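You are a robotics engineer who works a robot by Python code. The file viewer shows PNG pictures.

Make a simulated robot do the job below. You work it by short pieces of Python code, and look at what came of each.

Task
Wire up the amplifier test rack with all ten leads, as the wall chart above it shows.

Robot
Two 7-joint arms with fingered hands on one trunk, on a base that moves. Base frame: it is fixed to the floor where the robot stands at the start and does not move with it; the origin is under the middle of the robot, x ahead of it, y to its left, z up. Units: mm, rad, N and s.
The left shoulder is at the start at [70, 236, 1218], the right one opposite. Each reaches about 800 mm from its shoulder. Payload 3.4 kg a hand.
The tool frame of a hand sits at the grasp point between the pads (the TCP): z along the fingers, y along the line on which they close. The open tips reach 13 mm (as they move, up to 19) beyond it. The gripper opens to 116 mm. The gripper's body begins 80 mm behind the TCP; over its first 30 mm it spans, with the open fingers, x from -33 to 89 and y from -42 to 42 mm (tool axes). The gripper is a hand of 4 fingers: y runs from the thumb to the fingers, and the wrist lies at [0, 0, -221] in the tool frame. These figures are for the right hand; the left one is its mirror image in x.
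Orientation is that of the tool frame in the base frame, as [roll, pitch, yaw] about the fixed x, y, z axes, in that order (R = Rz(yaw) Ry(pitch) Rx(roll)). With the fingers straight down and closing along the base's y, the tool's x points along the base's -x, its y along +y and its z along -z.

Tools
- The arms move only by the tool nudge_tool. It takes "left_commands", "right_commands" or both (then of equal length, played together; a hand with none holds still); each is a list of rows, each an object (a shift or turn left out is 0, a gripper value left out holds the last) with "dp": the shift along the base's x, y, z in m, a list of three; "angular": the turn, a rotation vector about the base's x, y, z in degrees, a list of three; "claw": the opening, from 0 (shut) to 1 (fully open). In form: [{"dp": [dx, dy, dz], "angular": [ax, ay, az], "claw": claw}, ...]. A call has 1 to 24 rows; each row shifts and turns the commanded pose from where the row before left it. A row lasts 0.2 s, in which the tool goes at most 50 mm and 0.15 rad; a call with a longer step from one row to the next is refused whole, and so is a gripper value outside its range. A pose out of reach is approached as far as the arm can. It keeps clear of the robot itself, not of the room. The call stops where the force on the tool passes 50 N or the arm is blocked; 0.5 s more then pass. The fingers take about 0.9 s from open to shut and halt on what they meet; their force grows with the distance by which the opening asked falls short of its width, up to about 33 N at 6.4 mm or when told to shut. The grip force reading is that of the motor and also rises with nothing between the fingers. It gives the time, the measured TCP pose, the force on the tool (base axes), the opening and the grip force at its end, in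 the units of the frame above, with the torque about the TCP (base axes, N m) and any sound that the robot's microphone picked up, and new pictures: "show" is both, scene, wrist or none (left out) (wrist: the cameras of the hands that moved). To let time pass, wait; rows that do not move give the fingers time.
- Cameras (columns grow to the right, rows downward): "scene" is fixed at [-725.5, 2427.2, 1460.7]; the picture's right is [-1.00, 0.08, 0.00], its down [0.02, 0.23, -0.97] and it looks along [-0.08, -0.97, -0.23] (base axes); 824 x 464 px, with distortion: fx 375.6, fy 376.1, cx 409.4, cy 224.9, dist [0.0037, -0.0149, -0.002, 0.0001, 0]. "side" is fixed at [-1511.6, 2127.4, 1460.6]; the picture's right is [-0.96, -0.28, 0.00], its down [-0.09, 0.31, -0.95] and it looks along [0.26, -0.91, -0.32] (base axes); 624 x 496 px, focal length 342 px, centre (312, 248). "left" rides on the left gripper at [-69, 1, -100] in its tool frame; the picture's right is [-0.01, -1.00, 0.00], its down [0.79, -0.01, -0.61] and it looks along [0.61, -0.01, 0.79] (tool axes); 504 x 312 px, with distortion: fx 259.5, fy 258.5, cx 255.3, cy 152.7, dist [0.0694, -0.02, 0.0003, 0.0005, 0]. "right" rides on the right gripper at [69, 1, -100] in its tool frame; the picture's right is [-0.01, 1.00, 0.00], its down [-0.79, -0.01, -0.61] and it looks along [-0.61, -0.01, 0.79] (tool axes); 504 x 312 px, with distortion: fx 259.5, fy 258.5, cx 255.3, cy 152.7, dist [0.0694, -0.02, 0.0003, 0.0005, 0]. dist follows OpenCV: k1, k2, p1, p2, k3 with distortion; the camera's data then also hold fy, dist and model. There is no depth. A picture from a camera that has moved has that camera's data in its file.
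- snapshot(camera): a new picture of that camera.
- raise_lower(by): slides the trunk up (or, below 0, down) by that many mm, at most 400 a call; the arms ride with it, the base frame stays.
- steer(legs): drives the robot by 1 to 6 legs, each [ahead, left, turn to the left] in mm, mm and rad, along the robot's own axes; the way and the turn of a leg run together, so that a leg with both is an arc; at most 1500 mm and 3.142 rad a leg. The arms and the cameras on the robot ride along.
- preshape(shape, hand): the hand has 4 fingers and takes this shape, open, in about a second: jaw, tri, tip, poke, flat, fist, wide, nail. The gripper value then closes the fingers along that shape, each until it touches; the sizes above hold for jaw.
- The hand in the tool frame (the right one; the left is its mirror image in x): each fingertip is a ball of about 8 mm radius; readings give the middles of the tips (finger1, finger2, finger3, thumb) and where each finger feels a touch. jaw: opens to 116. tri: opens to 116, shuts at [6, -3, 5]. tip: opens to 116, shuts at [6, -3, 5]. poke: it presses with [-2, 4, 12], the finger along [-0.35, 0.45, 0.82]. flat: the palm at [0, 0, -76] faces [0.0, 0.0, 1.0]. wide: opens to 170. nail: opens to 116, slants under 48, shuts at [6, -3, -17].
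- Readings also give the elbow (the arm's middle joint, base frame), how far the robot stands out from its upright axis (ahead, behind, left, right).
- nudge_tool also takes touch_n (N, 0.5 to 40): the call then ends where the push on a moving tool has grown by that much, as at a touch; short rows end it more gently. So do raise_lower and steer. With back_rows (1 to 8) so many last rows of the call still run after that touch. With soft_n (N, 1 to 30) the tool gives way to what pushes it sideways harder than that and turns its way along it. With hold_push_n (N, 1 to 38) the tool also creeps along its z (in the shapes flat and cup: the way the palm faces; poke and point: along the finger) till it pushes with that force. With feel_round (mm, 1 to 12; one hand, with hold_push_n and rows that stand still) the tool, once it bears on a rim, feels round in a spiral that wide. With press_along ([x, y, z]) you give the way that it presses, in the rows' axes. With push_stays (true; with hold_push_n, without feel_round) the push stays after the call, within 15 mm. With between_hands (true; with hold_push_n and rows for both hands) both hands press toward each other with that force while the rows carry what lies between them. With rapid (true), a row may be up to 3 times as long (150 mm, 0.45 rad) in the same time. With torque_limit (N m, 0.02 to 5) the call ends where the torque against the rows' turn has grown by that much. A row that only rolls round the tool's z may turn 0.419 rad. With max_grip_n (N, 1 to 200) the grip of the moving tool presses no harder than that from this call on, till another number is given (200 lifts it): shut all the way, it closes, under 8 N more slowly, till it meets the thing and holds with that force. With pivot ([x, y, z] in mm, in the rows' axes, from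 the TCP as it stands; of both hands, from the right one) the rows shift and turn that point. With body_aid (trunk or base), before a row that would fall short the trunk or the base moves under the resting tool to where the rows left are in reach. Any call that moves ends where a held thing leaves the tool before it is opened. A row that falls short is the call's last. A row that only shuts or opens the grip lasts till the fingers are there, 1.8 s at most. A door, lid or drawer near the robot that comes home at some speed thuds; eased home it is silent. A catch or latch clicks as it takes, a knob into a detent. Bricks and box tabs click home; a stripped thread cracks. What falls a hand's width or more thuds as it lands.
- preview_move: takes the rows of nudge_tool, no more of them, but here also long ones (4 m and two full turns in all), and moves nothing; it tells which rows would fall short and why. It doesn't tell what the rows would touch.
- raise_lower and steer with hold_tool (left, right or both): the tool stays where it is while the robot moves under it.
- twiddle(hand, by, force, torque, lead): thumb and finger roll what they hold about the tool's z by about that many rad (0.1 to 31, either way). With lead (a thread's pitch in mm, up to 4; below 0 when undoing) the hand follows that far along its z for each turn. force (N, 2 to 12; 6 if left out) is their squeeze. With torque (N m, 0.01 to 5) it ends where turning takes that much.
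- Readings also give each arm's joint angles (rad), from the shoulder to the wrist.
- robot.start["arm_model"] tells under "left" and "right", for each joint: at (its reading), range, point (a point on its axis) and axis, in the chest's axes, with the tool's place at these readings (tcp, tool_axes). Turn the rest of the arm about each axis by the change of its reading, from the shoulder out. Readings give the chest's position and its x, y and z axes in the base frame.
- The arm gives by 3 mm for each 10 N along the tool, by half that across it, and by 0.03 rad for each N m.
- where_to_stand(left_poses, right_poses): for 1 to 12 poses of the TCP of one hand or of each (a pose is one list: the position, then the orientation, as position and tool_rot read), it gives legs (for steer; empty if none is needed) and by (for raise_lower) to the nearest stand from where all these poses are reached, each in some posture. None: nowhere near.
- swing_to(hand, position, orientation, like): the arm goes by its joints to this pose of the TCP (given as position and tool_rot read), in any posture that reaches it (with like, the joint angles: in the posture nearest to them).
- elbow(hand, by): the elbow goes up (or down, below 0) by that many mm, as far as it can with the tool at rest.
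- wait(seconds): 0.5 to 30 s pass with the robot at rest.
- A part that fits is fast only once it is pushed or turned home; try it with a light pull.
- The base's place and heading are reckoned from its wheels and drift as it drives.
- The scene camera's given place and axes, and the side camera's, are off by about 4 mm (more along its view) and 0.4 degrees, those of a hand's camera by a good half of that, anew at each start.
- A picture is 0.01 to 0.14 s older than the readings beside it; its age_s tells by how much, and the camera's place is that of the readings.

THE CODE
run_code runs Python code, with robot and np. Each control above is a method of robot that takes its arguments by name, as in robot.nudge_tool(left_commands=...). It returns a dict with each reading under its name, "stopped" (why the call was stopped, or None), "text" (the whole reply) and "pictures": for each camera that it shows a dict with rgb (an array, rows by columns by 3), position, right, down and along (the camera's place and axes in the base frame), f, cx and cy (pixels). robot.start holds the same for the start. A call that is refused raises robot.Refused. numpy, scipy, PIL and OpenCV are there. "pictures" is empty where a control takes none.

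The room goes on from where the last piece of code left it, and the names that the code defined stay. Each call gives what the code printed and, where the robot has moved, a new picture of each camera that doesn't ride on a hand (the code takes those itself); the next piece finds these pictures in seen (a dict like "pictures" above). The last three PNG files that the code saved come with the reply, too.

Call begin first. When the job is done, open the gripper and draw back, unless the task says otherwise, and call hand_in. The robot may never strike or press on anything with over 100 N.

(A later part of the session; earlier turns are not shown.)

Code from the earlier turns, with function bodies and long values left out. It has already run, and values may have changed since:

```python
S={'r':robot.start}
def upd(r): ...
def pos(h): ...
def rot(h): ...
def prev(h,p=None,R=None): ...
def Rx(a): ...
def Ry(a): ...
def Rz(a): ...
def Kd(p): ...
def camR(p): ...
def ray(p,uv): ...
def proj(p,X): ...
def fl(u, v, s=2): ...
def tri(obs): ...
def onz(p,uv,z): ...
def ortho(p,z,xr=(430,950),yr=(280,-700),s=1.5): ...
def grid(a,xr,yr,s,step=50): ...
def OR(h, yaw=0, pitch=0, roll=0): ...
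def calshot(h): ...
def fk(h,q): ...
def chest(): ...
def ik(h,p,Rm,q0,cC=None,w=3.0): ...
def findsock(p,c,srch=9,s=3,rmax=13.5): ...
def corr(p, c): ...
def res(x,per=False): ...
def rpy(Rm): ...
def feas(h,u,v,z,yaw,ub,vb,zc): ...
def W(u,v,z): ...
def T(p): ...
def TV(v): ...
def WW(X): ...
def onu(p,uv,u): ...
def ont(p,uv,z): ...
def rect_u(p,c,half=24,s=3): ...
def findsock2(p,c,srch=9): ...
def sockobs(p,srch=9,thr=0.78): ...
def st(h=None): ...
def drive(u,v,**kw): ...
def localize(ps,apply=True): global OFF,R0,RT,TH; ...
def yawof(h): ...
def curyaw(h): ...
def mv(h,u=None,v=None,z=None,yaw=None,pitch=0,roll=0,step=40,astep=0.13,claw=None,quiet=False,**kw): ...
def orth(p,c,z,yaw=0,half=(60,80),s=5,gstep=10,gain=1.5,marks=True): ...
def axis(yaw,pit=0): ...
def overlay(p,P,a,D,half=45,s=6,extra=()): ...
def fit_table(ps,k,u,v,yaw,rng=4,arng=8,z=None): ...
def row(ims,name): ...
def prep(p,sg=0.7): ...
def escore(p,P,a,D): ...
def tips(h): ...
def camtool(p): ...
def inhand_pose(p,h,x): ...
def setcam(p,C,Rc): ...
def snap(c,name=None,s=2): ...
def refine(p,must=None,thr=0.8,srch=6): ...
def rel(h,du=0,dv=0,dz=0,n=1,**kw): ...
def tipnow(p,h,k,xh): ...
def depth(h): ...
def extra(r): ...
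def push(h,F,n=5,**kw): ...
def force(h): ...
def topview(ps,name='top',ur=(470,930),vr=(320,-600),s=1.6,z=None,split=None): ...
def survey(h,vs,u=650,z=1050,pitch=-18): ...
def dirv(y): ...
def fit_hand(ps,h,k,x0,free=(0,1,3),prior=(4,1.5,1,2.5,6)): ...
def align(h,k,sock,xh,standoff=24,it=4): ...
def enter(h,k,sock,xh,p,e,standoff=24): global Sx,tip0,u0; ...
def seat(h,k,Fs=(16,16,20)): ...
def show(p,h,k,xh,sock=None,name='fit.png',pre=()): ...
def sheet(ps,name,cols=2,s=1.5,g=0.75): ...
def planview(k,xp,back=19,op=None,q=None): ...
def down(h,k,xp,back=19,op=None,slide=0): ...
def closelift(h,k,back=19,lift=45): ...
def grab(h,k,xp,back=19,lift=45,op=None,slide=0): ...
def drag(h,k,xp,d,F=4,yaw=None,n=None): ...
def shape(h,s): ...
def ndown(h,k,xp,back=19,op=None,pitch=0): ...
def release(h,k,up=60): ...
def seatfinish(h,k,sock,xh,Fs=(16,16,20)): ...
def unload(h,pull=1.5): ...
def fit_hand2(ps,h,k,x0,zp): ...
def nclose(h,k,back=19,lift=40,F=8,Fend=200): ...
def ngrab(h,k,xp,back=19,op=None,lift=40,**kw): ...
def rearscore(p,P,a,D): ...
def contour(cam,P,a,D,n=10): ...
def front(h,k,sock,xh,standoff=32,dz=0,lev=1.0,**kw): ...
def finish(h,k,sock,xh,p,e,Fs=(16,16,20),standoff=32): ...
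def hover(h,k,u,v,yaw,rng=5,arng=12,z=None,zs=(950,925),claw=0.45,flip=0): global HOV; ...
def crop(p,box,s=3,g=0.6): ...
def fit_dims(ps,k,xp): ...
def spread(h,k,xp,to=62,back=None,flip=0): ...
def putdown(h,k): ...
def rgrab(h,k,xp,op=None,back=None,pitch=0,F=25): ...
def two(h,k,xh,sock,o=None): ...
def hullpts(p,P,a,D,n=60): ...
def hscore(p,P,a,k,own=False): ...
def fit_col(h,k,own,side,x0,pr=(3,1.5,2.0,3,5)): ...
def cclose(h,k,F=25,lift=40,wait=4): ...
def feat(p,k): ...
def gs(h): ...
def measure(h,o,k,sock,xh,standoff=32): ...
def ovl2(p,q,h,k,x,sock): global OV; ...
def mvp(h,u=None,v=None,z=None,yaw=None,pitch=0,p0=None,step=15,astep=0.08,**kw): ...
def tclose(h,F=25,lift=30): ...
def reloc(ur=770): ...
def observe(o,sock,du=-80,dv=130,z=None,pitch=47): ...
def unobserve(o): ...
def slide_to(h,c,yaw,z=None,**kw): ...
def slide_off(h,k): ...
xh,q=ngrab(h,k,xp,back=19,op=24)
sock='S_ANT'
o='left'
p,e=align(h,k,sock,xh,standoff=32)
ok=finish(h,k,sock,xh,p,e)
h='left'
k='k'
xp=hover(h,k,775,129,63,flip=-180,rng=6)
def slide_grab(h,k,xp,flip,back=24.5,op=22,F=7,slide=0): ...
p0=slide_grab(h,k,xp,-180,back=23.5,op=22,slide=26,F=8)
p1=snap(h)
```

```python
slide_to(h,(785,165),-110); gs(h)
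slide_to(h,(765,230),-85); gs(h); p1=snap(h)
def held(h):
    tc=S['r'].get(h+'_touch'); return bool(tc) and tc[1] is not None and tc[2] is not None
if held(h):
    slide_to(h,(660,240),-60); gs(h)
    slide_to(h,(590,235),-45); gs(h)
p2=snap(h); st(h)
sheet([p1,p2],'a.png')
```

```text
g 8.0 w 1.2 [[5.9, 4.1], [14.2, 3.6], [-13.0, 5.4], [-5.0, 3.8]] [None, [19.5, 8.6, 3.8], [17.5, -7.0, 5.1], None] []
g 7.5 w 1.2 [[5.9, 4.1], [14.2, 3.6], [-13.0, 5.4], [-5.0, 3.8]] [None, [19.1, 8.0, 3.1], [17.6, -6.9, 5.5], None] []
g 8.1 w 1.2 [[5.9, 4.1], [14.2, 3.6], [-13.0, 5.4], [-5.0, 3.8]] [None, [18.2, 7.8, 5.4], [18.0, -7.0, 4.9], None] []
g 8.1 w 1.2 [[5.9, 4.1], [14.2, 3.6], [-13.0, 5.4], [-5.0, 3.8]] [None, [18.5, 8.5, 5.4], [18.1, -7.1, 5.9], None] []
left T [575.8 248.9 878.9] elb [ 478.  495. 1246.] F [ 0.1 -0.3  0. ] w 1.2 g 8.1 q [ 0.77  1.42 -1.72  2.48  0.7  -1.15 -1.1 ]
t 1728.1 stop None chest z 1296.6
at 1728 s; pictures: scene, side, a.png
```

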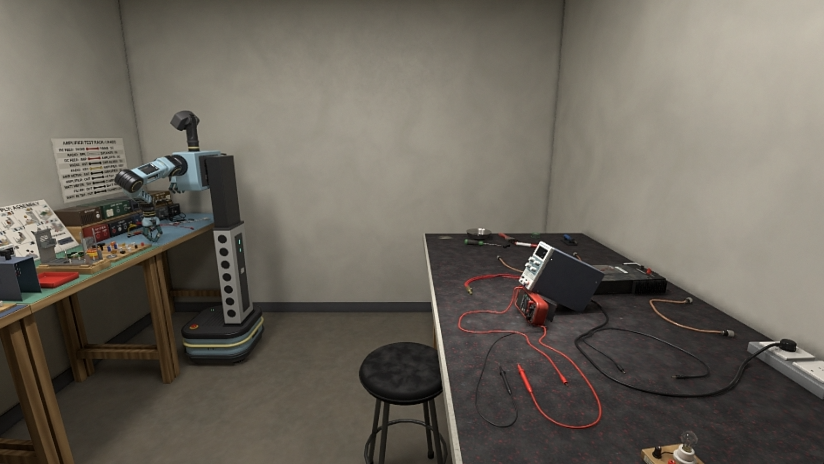

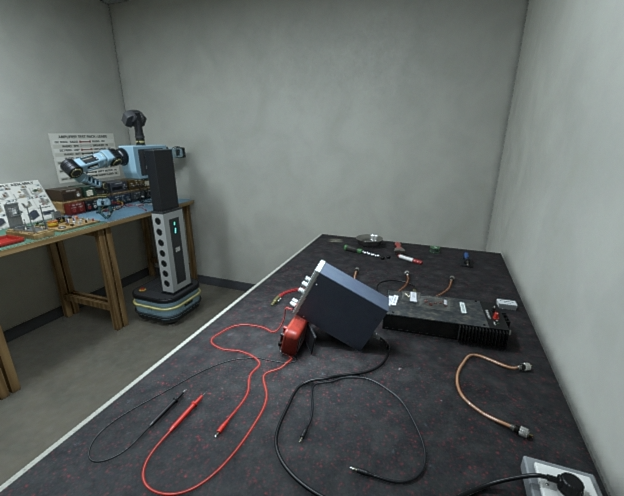

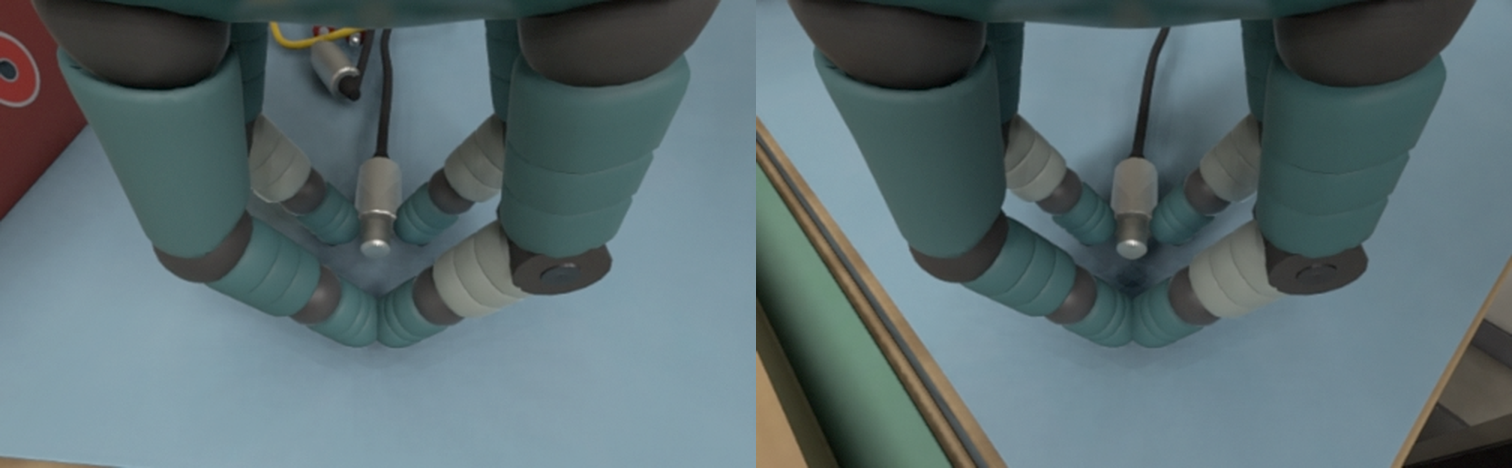

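```python
rel(h,dz=874.5-T(pos(h))[2],n=2,touch_n=3)
upd(robot.nudge_tool(left_commands=[{'claw':25/116}]+[{'dp':[0,0,0]}]*2,max_grip_n=200))
upd(robot.raise_lower(by=38)); st(h)
mv(h,680,200,980,yaw=-30,claw=0.9)
pl=survey('left',[150,20],z=1040,u=660); 
topview(pl,ur=(560,930),vr=(320,-200),s=2.5)
```

```text
left T [576.8 249.  910.1] elb [ 477.  497. 1280.] F [-0.8  0.2 -1. ] w 25.5 g 0.1 q [ 0.77  1.41 -1.73  2.46  0.69 -1.14 -1.09]
t 1731.9 stop None chest z 1334.1
at 1740 s; pictures: scene, side, top.png
```

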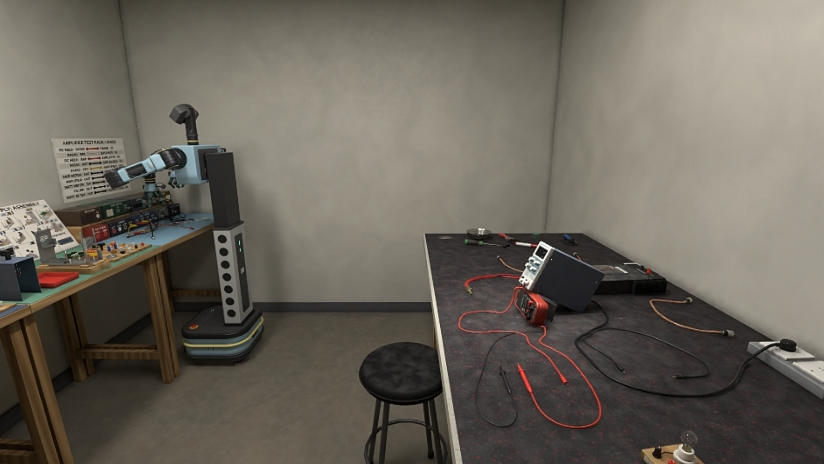

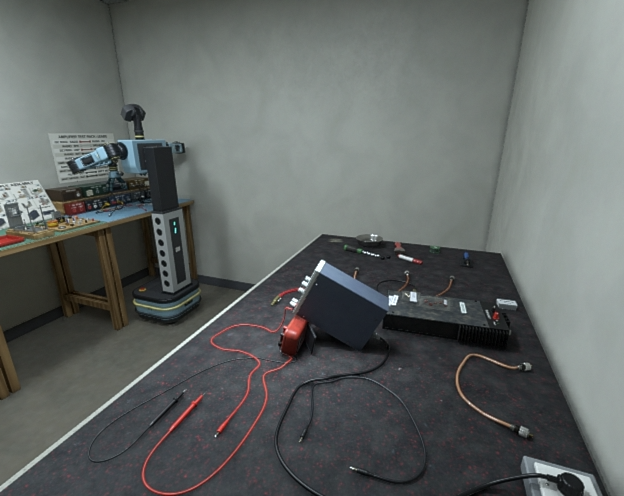

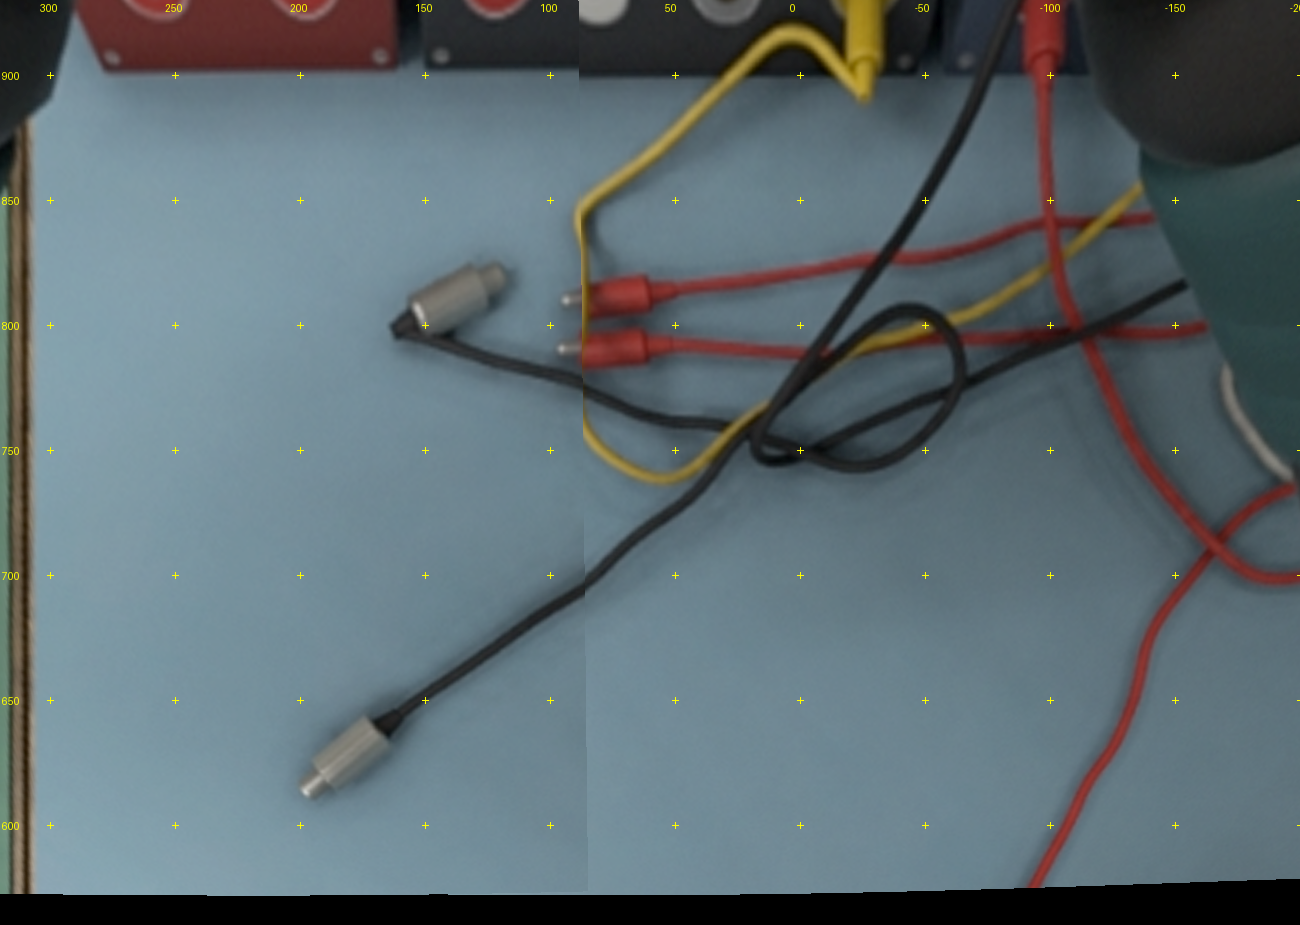

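```python
shape(h,'jaw')
mv(h,790,150,990,yaw=-62,claw=0.45)
xp=hover(h,k,811,140,-62,rng=6)
row([HOV[0],HOV[1],planview(k,xp,back=7,op=21)],'a.png'); print(xp); st(h)
```

```text
plug centre [806.4 140.6 -61.1] score 3.46
plug centre [806.1 141.7 -61. ] score 3.42
[806.171 141.31  -61.016]
left T [795.4 162.9 926.1] elb [ 629.  402. 1243.] F [0.3 0.1 0.5] w 51.3 g 0.1 q [ 1.14  0.76 -1.63  1.76  1.18 -1.3  -1.57]
t 1745.3 stop None chest z 1334.0
at 1745 s; pictures: scene, side, a.png
```

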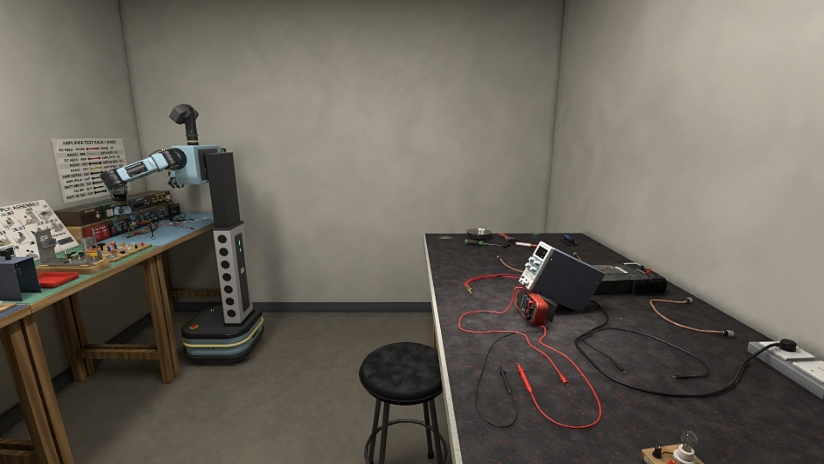

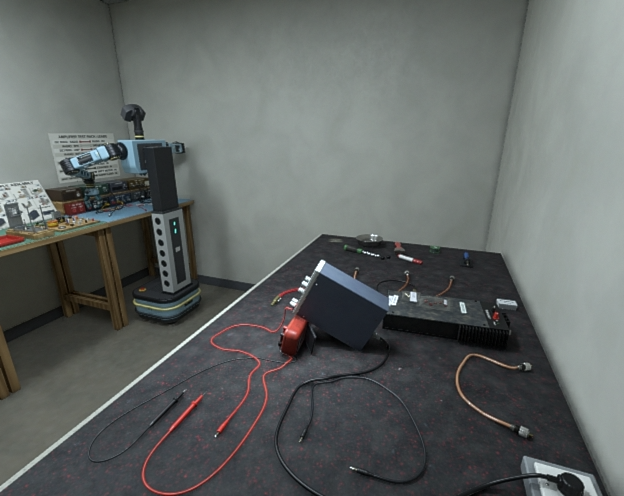

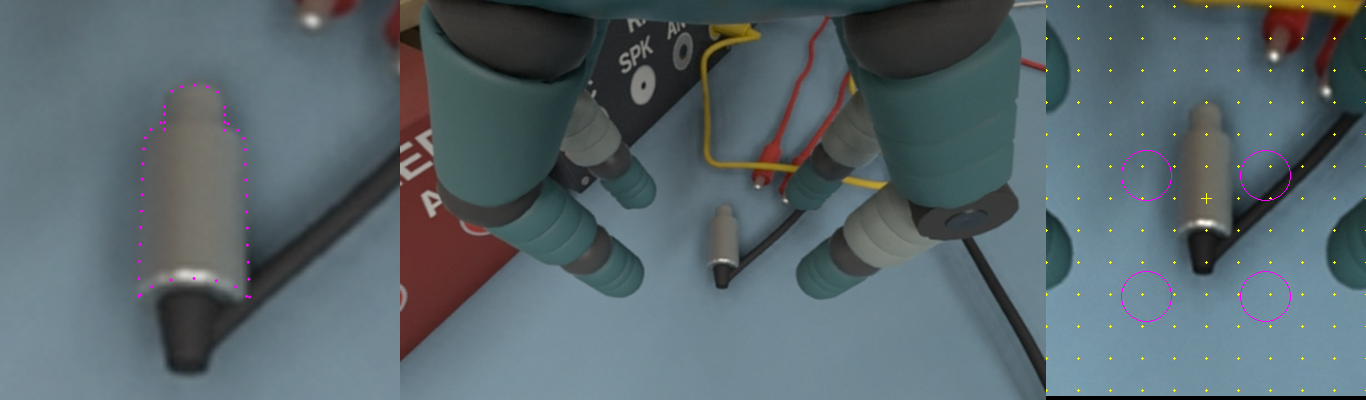

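```python
p0=slide_grab(h,k,xp,0,back=5,op=21,F=8)
slide_to(h,(812,160),-10); gs(h); p1=snap(h)
if held(h): slide_to(h,(795,200),60); gs(h)
if held(h): slide_to(h,(745,245),98); gs(h)
p2=snap(h); st(h)
sheet([p0,p1,p2],'a.png',cols=3,s=1)
```

```text
down: err [0.4 3.2] z 873.6 touch
g 5.5 w 3.9 [[9.7, 5.2], [12.3, 4.3], [-14.6, 5.7], [-8.0, 5.0]] [[-16.9, 3.0, 4.6], [17.9, 7.3, 4.0], [18.1, -7.9, 5.1], [-17.2, -2.9, 6.7]] []
g 5.5 w 4.2 [[9.7, 5.2], [13.3, 5.2], [-14.6, 5.7], [-8.0, 5.0]] [[-16.6, 3.4, 4.8], [17.9, 8.4, 3.9], [19.3, -7.6, 4.8], [-17.6, -1.5, 4.7]] []
g 5.7 w 4.2 [[9.7, 5.2], [13.3, 5.2], [-14.6, 5.7], [-8.0, 5.0]] [[-16.4, 3.0, 4.6], [18.4, 8.1, 3.2], [19.1, -7.5, 5.1], [-17.3, -2.3, 5.3]] []
g 5.8 w 4.2 [[9.7, 5.2], [13.3, 5.2], [-14.6, 5.7], [-8.0, 5.0]] [[-16.5, 2.9, 4.7], [18.1, 7.5, 4.6], [19.4, -7.9, 4.6], [-16.9, -1.7, 4.9]] []
left T [748.1 226.9 877.3] elb [ 549.  439. 1199.] F [0.6 0.9 0.4] w 4.2 g 5.8 q [ 0.69  0.96 -1.28  1.86  0.96 -1.29  1.05]
t 1764.5 stop None chest z 1333.2
at 1765 s; pictures: scene, side, a.png
```

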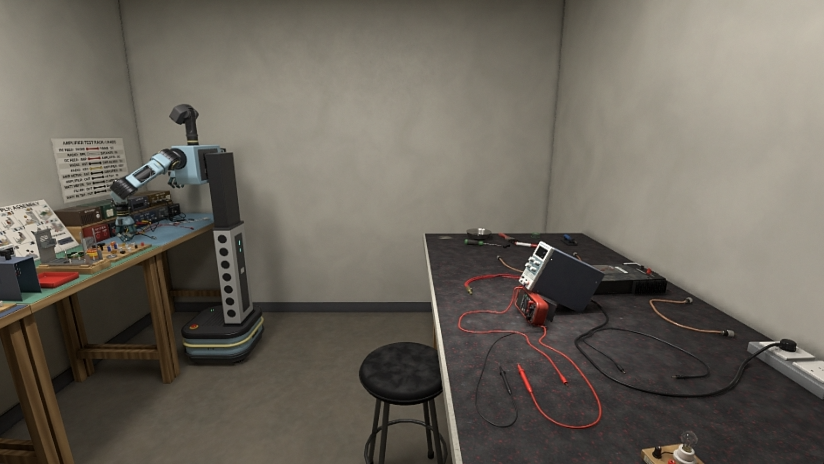

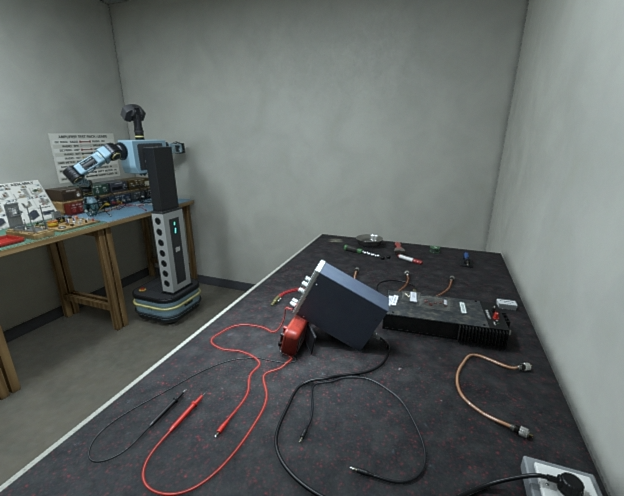

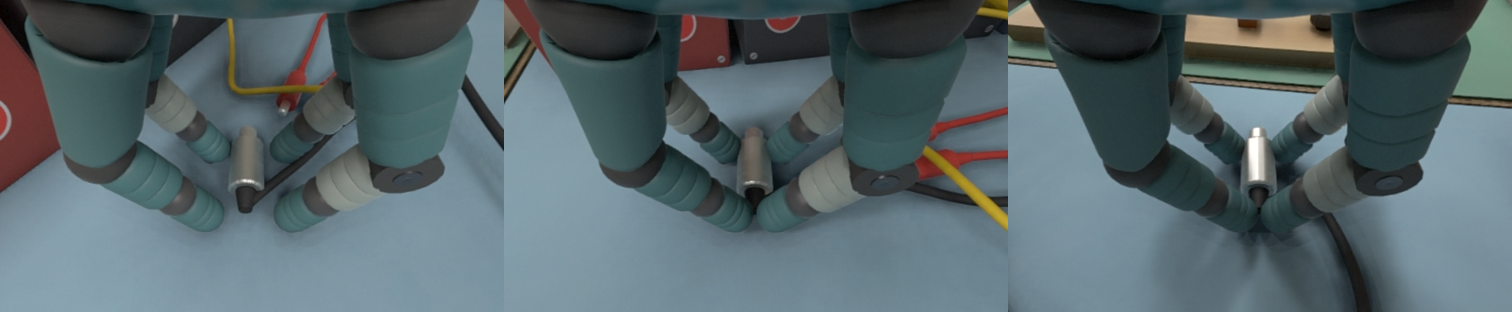

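```python
slide_to(h,(725,258),104); slide_off(h,k)
mv(h,720,200,1000,yaw=0,claw=0.9)
pl=survey('left',[130],z=1040,u=660); 
topview(pl,ur=(560,930),vr=(320,-120),s=2.7)
```

```text
at 1777 s; pictures: scene, side, top.png
```

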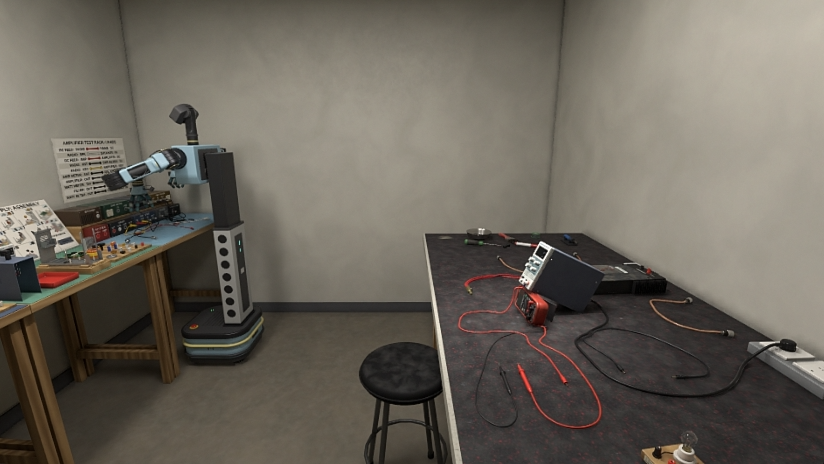

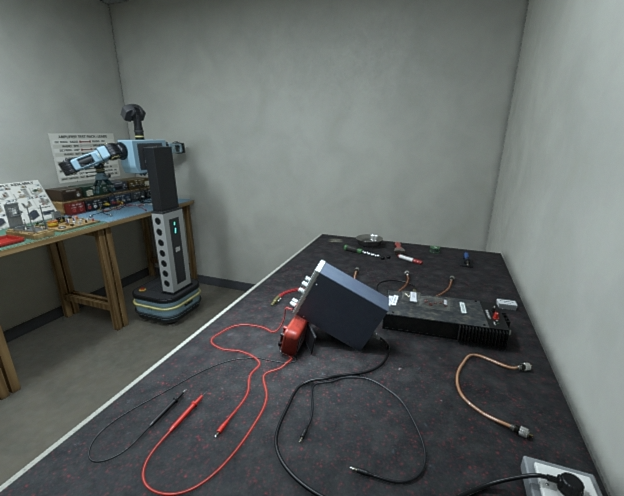

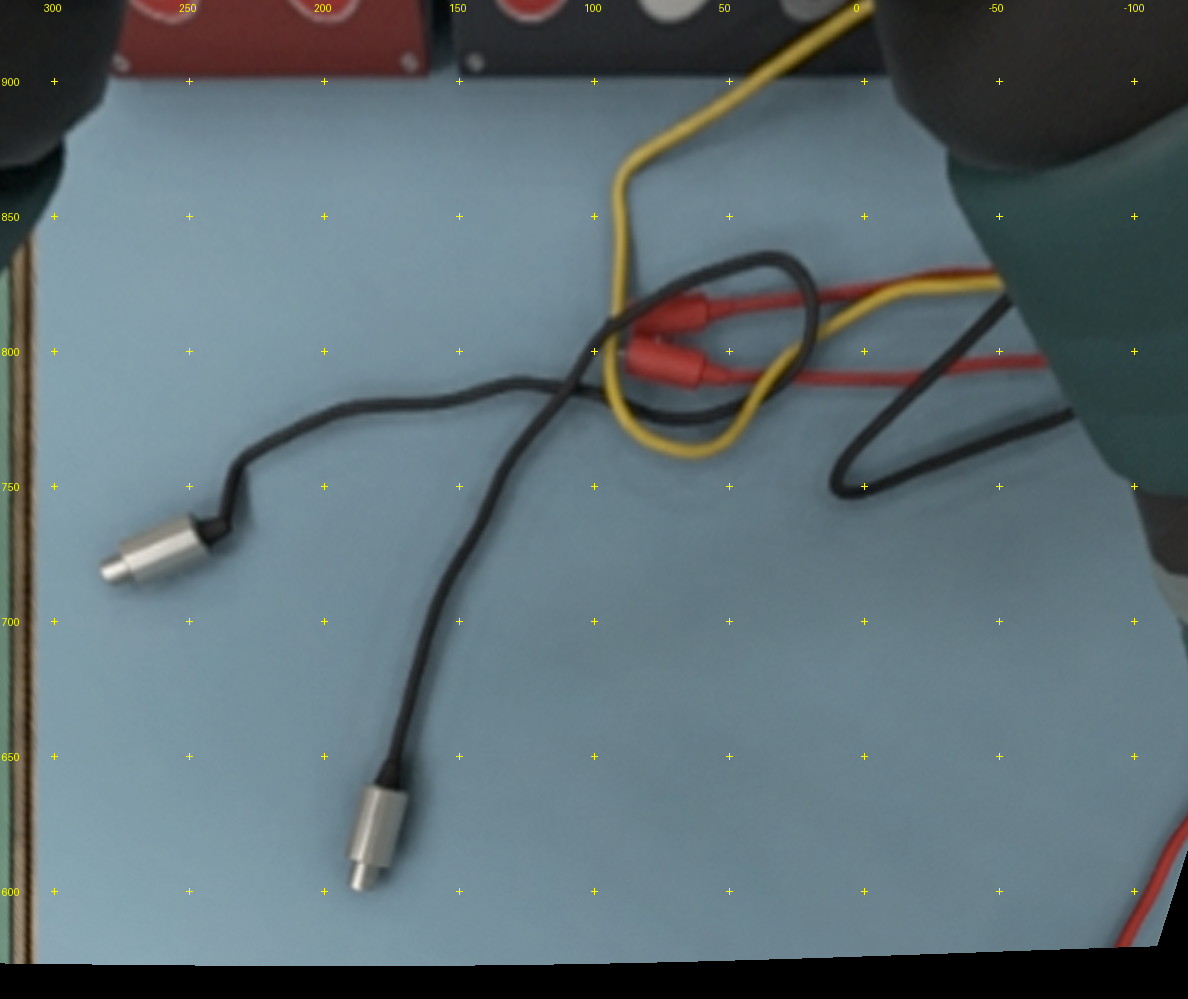

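```python
mv(h,680,170,990,yaw=166,claw=0.45); st(h)
xp=hover(h,k,623,180,166,rng=6)
row([HOV[0],HOV[1],planview(k,xp)],'a.png'); print(xp); st(h)
```

```text
left T [682.  169.5 989.4] elb [ 543.  443. 1197.] F [ 0.5  0.1 -0.1] w 51.9 g 0.1 q [ 0.6   0.96 -1.05  2.32  0.98 -1.67  2.51]
t 1782.3 stop None chest z 1333.8
plug centre [623.5 178.8 165. ] score 3.34
plug centre [623.5 178.7 164.4] score 3.07
[623.539 178.723 164.561]
left T [644.7 172.2 923.7] elb [ 515.  448. 1188.] F [-0.1  0.4  0.2] w 51.9 g 0.0 q [ 0.47  1.   -1.18  2.3   0.78 -1.5   2.52]
t 1784.7 stop None chest z 1335.7
at 1785 s; pictures: scene, side, a.png
```

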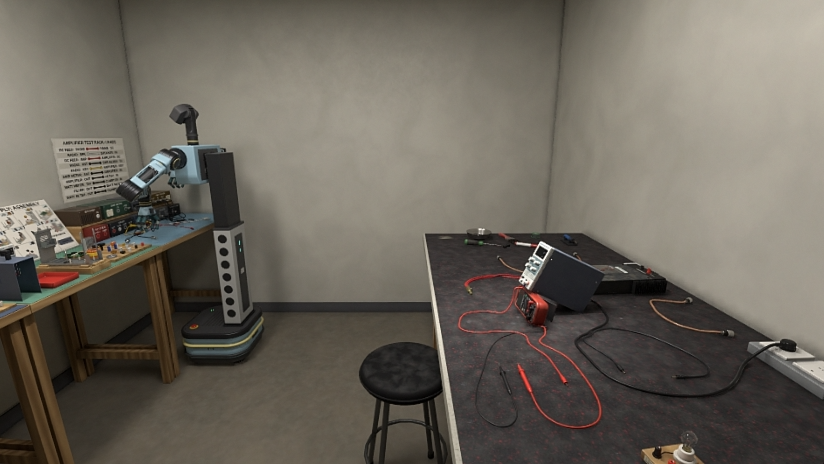

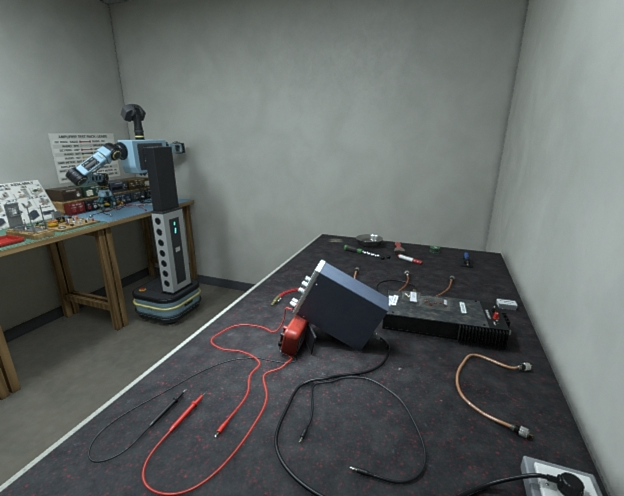

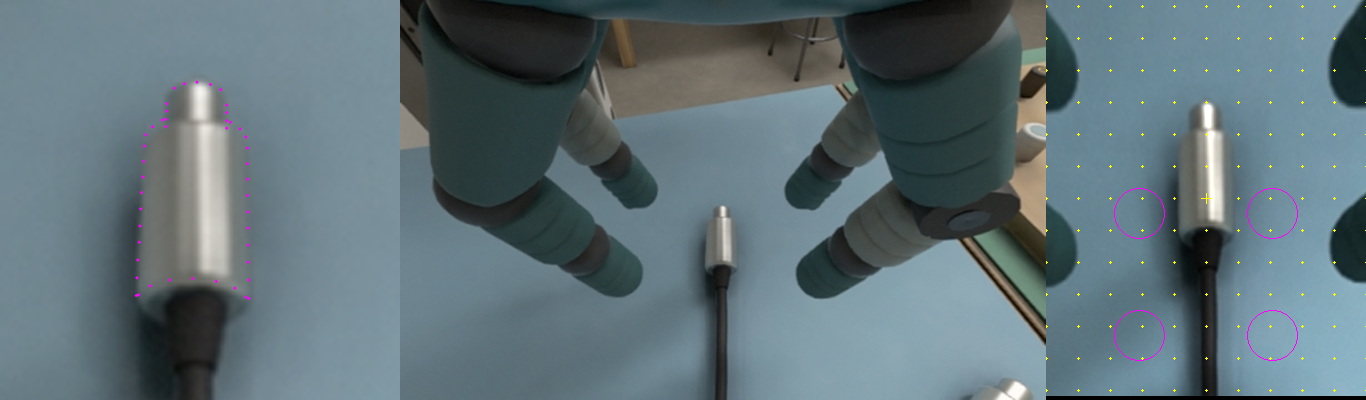

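```python
xh,q=ngrab(h,k,xp); gs(h)
mvp(h,585,60,915,yaw=170,touch_n=4); gs(h)
mvp(h,570,-30,915,yaw=175,touch_n=4); gs(h); st(h)
mv('right',760,-170,1070,yaw=60,pitch=10,claw=1); p3=snap('right'); sheet([p3],'a.png',s=2)
```

```text
ndown: err [ 1. -0.] z 851.4 touch
tips [[-19.1, 21.4, -17.3], [18.8, 20.4, -17.2], [19.1, -20.6, -18.4], [-19.0, -21.4, -17.6]] [('left_touch', [None, [17.4, 19.9, -8.7], None, [-23.4, -18.9, -8.3]])]
tips [[-18.4, 10.2, -17.9], [19.0, 12.1, -17.5], [18.8, -14.9, -18.1], [-19.2, -8.4, -18.8]] [('left_touch', [[-18.2, 7.2, -9.3], [18.1, 7.7, -17.8], [19.1, -7.9, -17.9], [-23.1, -4.6, -9.4]])]
tips [[-19.1, 7.7, -18.0], [20.1, 11.5, -19.2], [19.1, -13.5, -18.6], [-18.9, -6.4, -17.7]] [('left_touch', [None, [19.2, 8.1, -19.3], [18.6, -8.5, -19.3], None])]
in hand [ 37.6  -0.7 -18.9  -0.3   1.6] score 8.46
g 33.0 w 4.4 [[7.7, -18.0], [11.5, -19.2], [-13.5, -18.6], [-6.4, -17.7]] [None, [19.2, 8.1, -19.3], [18.6, -8.5, -19.3], None] []
g 32.9 w 4.4 [[7.7, -18.0], [11.5, -19.2], [-13.5, -18.6], [-6.4, -17.7]] [None, [19.3, 7.5, -19.4], [18.3, -7.9, -19.1], None] []
g 33.0 w 4.4 [[7.7, -18.0], [11.5, -19.2], [-13.5, -18.6], [-6.4, -17.7]] [None, [18.5, 8.1, -19.8], [19.5, -8.5, -18.9], None] []
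left T [570.3 -30.1 913.9] elb [ 531.  270. 1083.] F [-1.  -0.1  0.3] w 4.4 g 33.0 q [ 0.36  0.24 -1.39  2.03  0.41 -1.84  2.97]
t 1808.1 stop None chest z 1333.9
at 1811 s; pictures: scene, side, a.png
```

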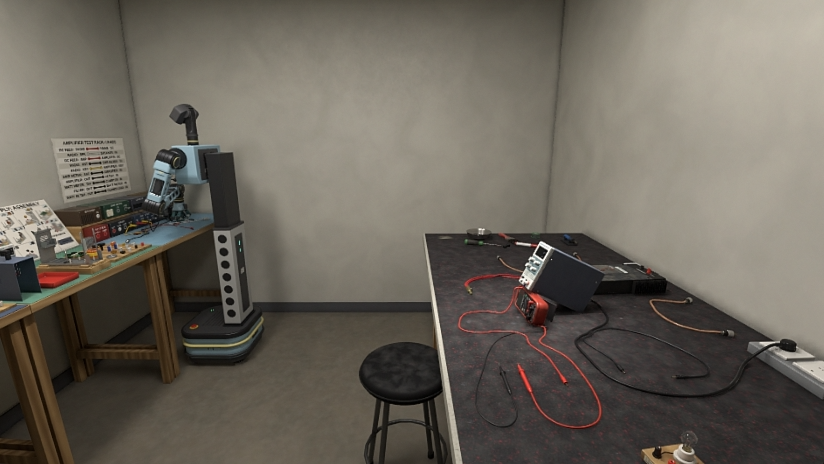

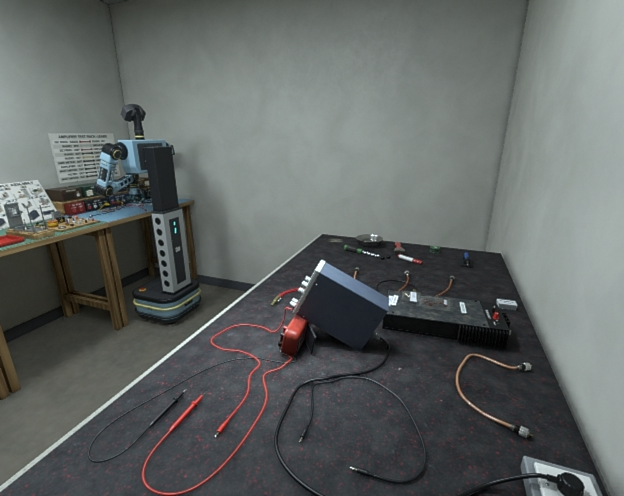

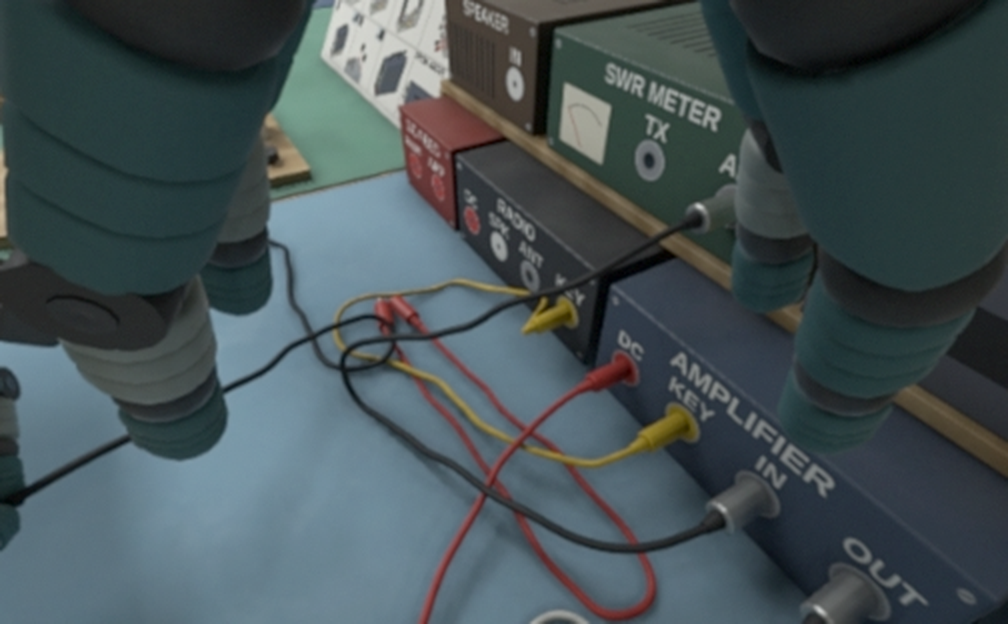

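```python
mv('right',780,-240,1100,yaw=60,pitch=15,claw=1)
mvp(h,600,-130,945,yaw=180,touch_n=3); gs(h); st(h); p3=snap('right')
mvp(h,560,-150,925,yaw=180,touch_n=3); gs(h); st(h); p4=snap('right')
sheet([p3,p4],'a.png',s=1.5)
```

```text
OFF TARGET left 11.3 [ 595. -121.  941.] [ 0.41 -0.11 -1.34  1.72  0.4  -1.9   3.01]
g 33.5 w 4.4 [[7.7, -18.0], [11.5, -19.2], [-13.5, -18.6], [-6.4, -17.7]] [None, [19.8, 7.7, -19.3], [19.2, -7.9, -19.7], None] []
left T [ 594.8 -120.6  941.5] elb [ 545.  176. 1090.] F [-0.6 -0.3  0.3] w 4.4 g 33.5 q [ 0.41 -0.11 -1.34  1.72  0.4  -1.9   3.01]
t 1816.5 stop None chest z 1334.3
OFF TARGET left 48.6 [ 595. -121.  941.] [ 0.41 -0.11 -1.34  1.72  0.4  -1.9   3.01]
g 33.5 w 4.4 [[7.7, -18.0], [11.5, -19.2], [-13.5, -18.6], [-6.4, -17.7]] [None, [19.2, 7.8, -18.8], [18.6, -8.7, -18.8], None] []
left T [ 594.9 -120.6  941.5] elb [ 545.  176. 1090.] F [ 0.5  0.2 -0.9] w 4.4 g 33.5 q [ 0.41 -0.11 -1.34  1.72  0.4  -1.9   3.01]
t 1816.9 stop None chest z 1334.3
at 1817 s; pictures: scene, side, a.png
```

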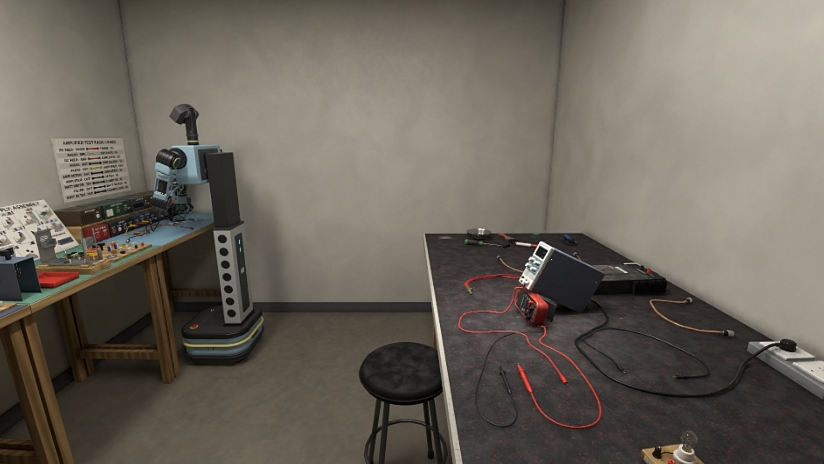

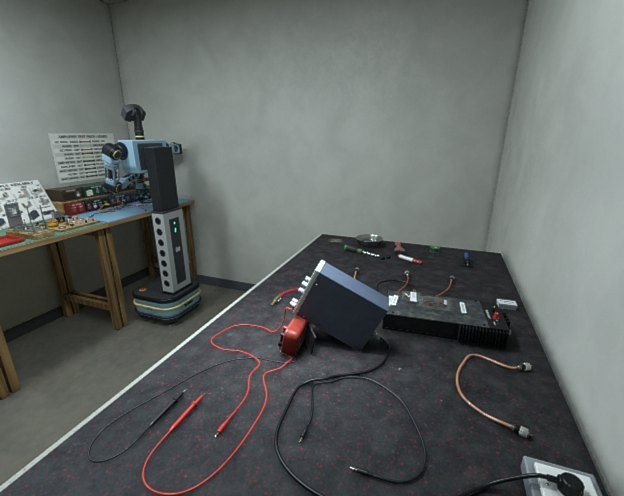

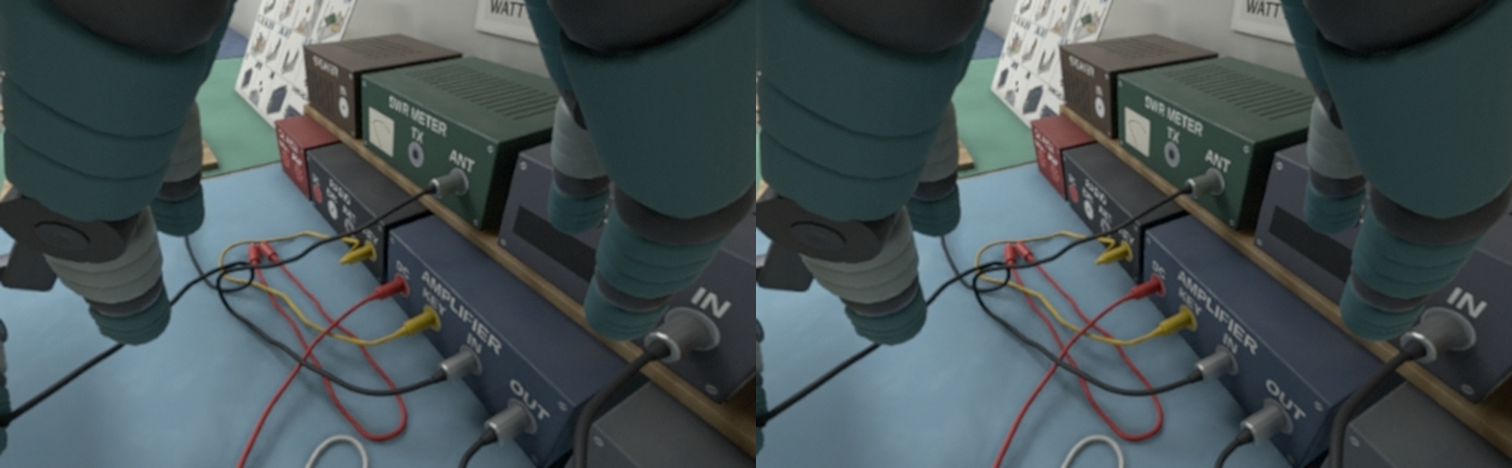

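```python
sock='R_ANT'
mvp(h,640,-50,950,yaw=110,touch_n=3); mvp(h,680,0,950,yaw=20,touch_n=3); p3=snap('right')
mv('right',780,-240,1100,yaw=60,pitch=15)
upd(robot.raise_lower(by=-35,hold_tool='left'))
mvp(h,770,27,935,yaw=0,touch_n=3); gs(h); p4=snap('right'); p5=snap(h)
front(h,k,sock,xh,touch_n=3)
p,e=align(h,k,sock,xh,standoff=32)
sheet([p3,p4,p5,p],'b.png')
show(p,h,k,xh,sock); st()
```

```text
g 32.4 w 4.4 [[7.2, -18.8], [11.5, -19.2], [-13.5, -18.6], [-6.4, -17.7]] [None, [19.4, 8.0, -19.5], [18.4, -7.2, -18.5], None] []
refine: not seen R_ANT []
align [-0.3 -1.5  1.1] axis [0.1 0.3] 0 | refine: not seen R_ANT []
align [ 0.2 -0.1  0.1] axis [-0.   0.3] 0 | 
left T [821.9  26.1 878.7] elb [ 671.  281. 1175.] F [-0.1  0.2  0.9] w 4.4 g 33.3 q [ 1.1   0.28 -1.56  1.36  1.16 -1.37 -0.46]
right T [ 779.6 -241.7 1064.6] elb [ 527. -499. 1292.] F [ 0.6  0.9 -0.7] w 115.8 g 0.0 q [ 1.47  1.33 -1.52  2.18  1.57 -1.28 -1.78]
t 1837.4 stop None chest z 1300.3
at 1837 s; pictures: scene, side, b.png, fit.png
```

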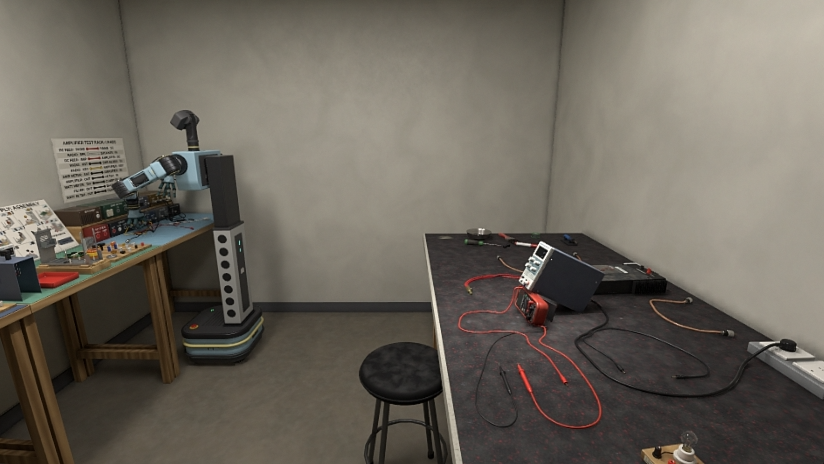

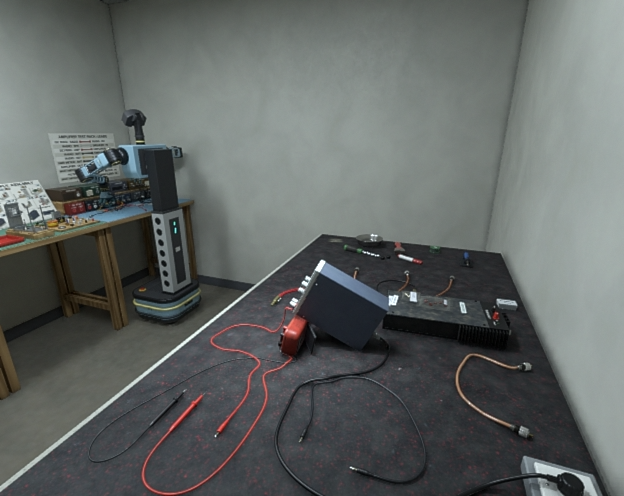

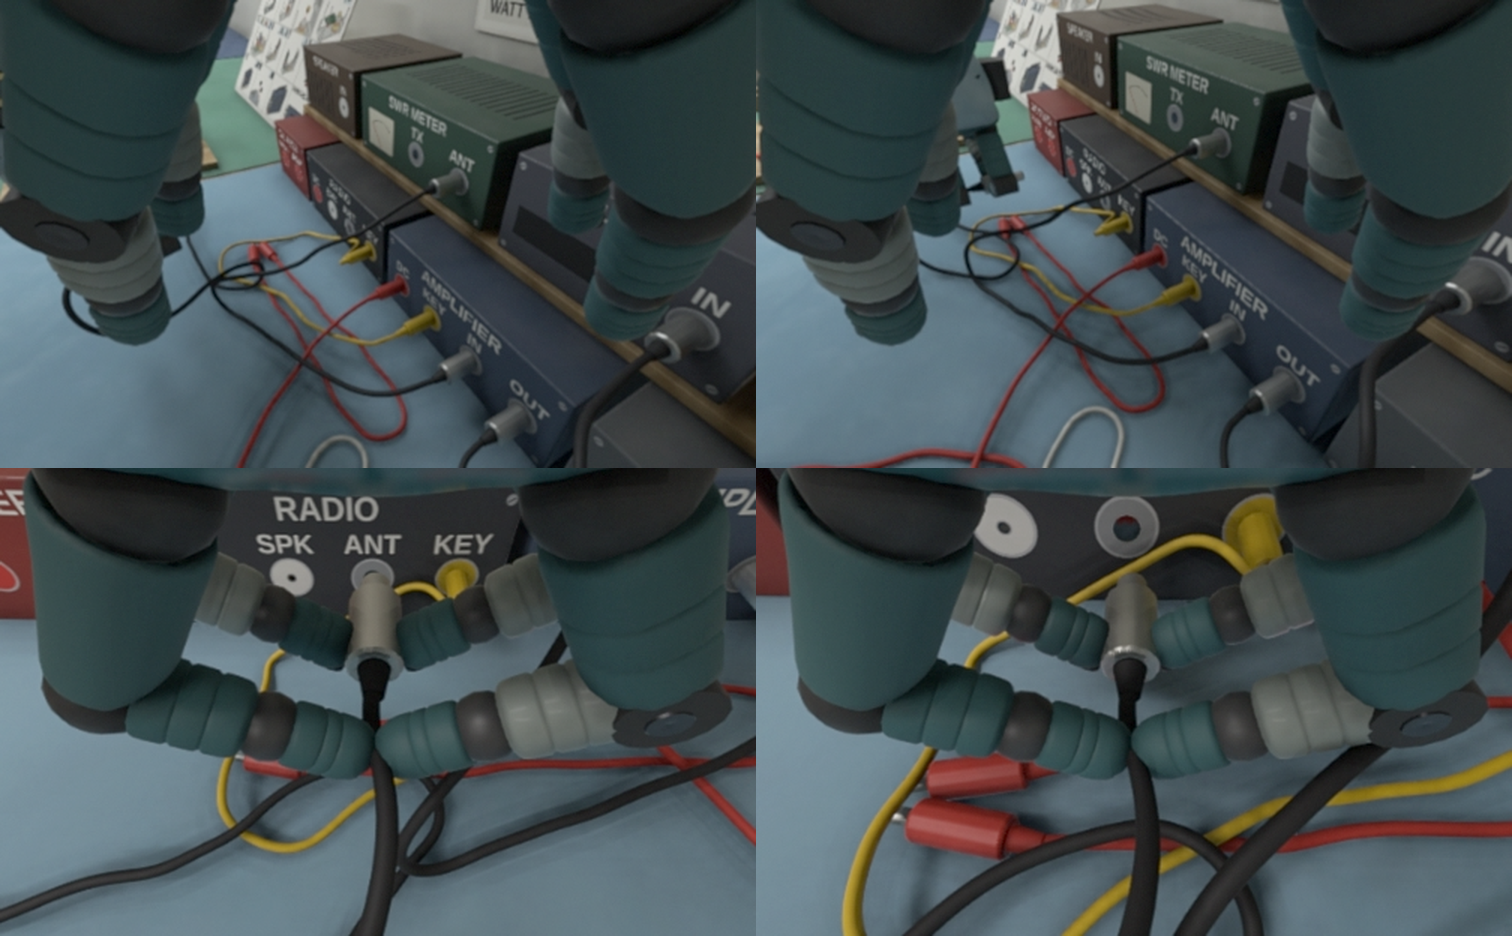

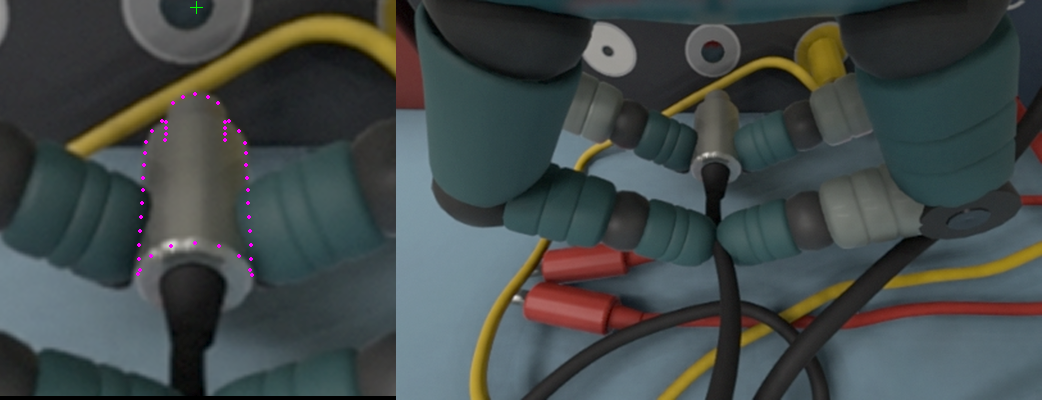

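```python
o='right'; shape(o,'nail')
mv(o,800,-160,1020,yaw=90,claw=0.7); mv(o,815,-130,985,yaw=90,pitch=35,step=20,touch_n=3); st(o)
q=snap(o); row([crop(q,(170,100,400,280),3.2,0.65),crop(p,(150,0,380,180),3.2,0.65)],'a.png')
```

```text
right T [ 816.2 -130.1  984. ] elb [ 594. -458. 1237.] F [-0.1 -0.8  0.7] w 81.0 g 0.0 q [ 1.16  1.01 -1.48  1.82  1.79 -0.95 -2.52]
t 1841.7 stop None chest z 1299.0
at 1842 s; pictures: scene, side, a.png
```

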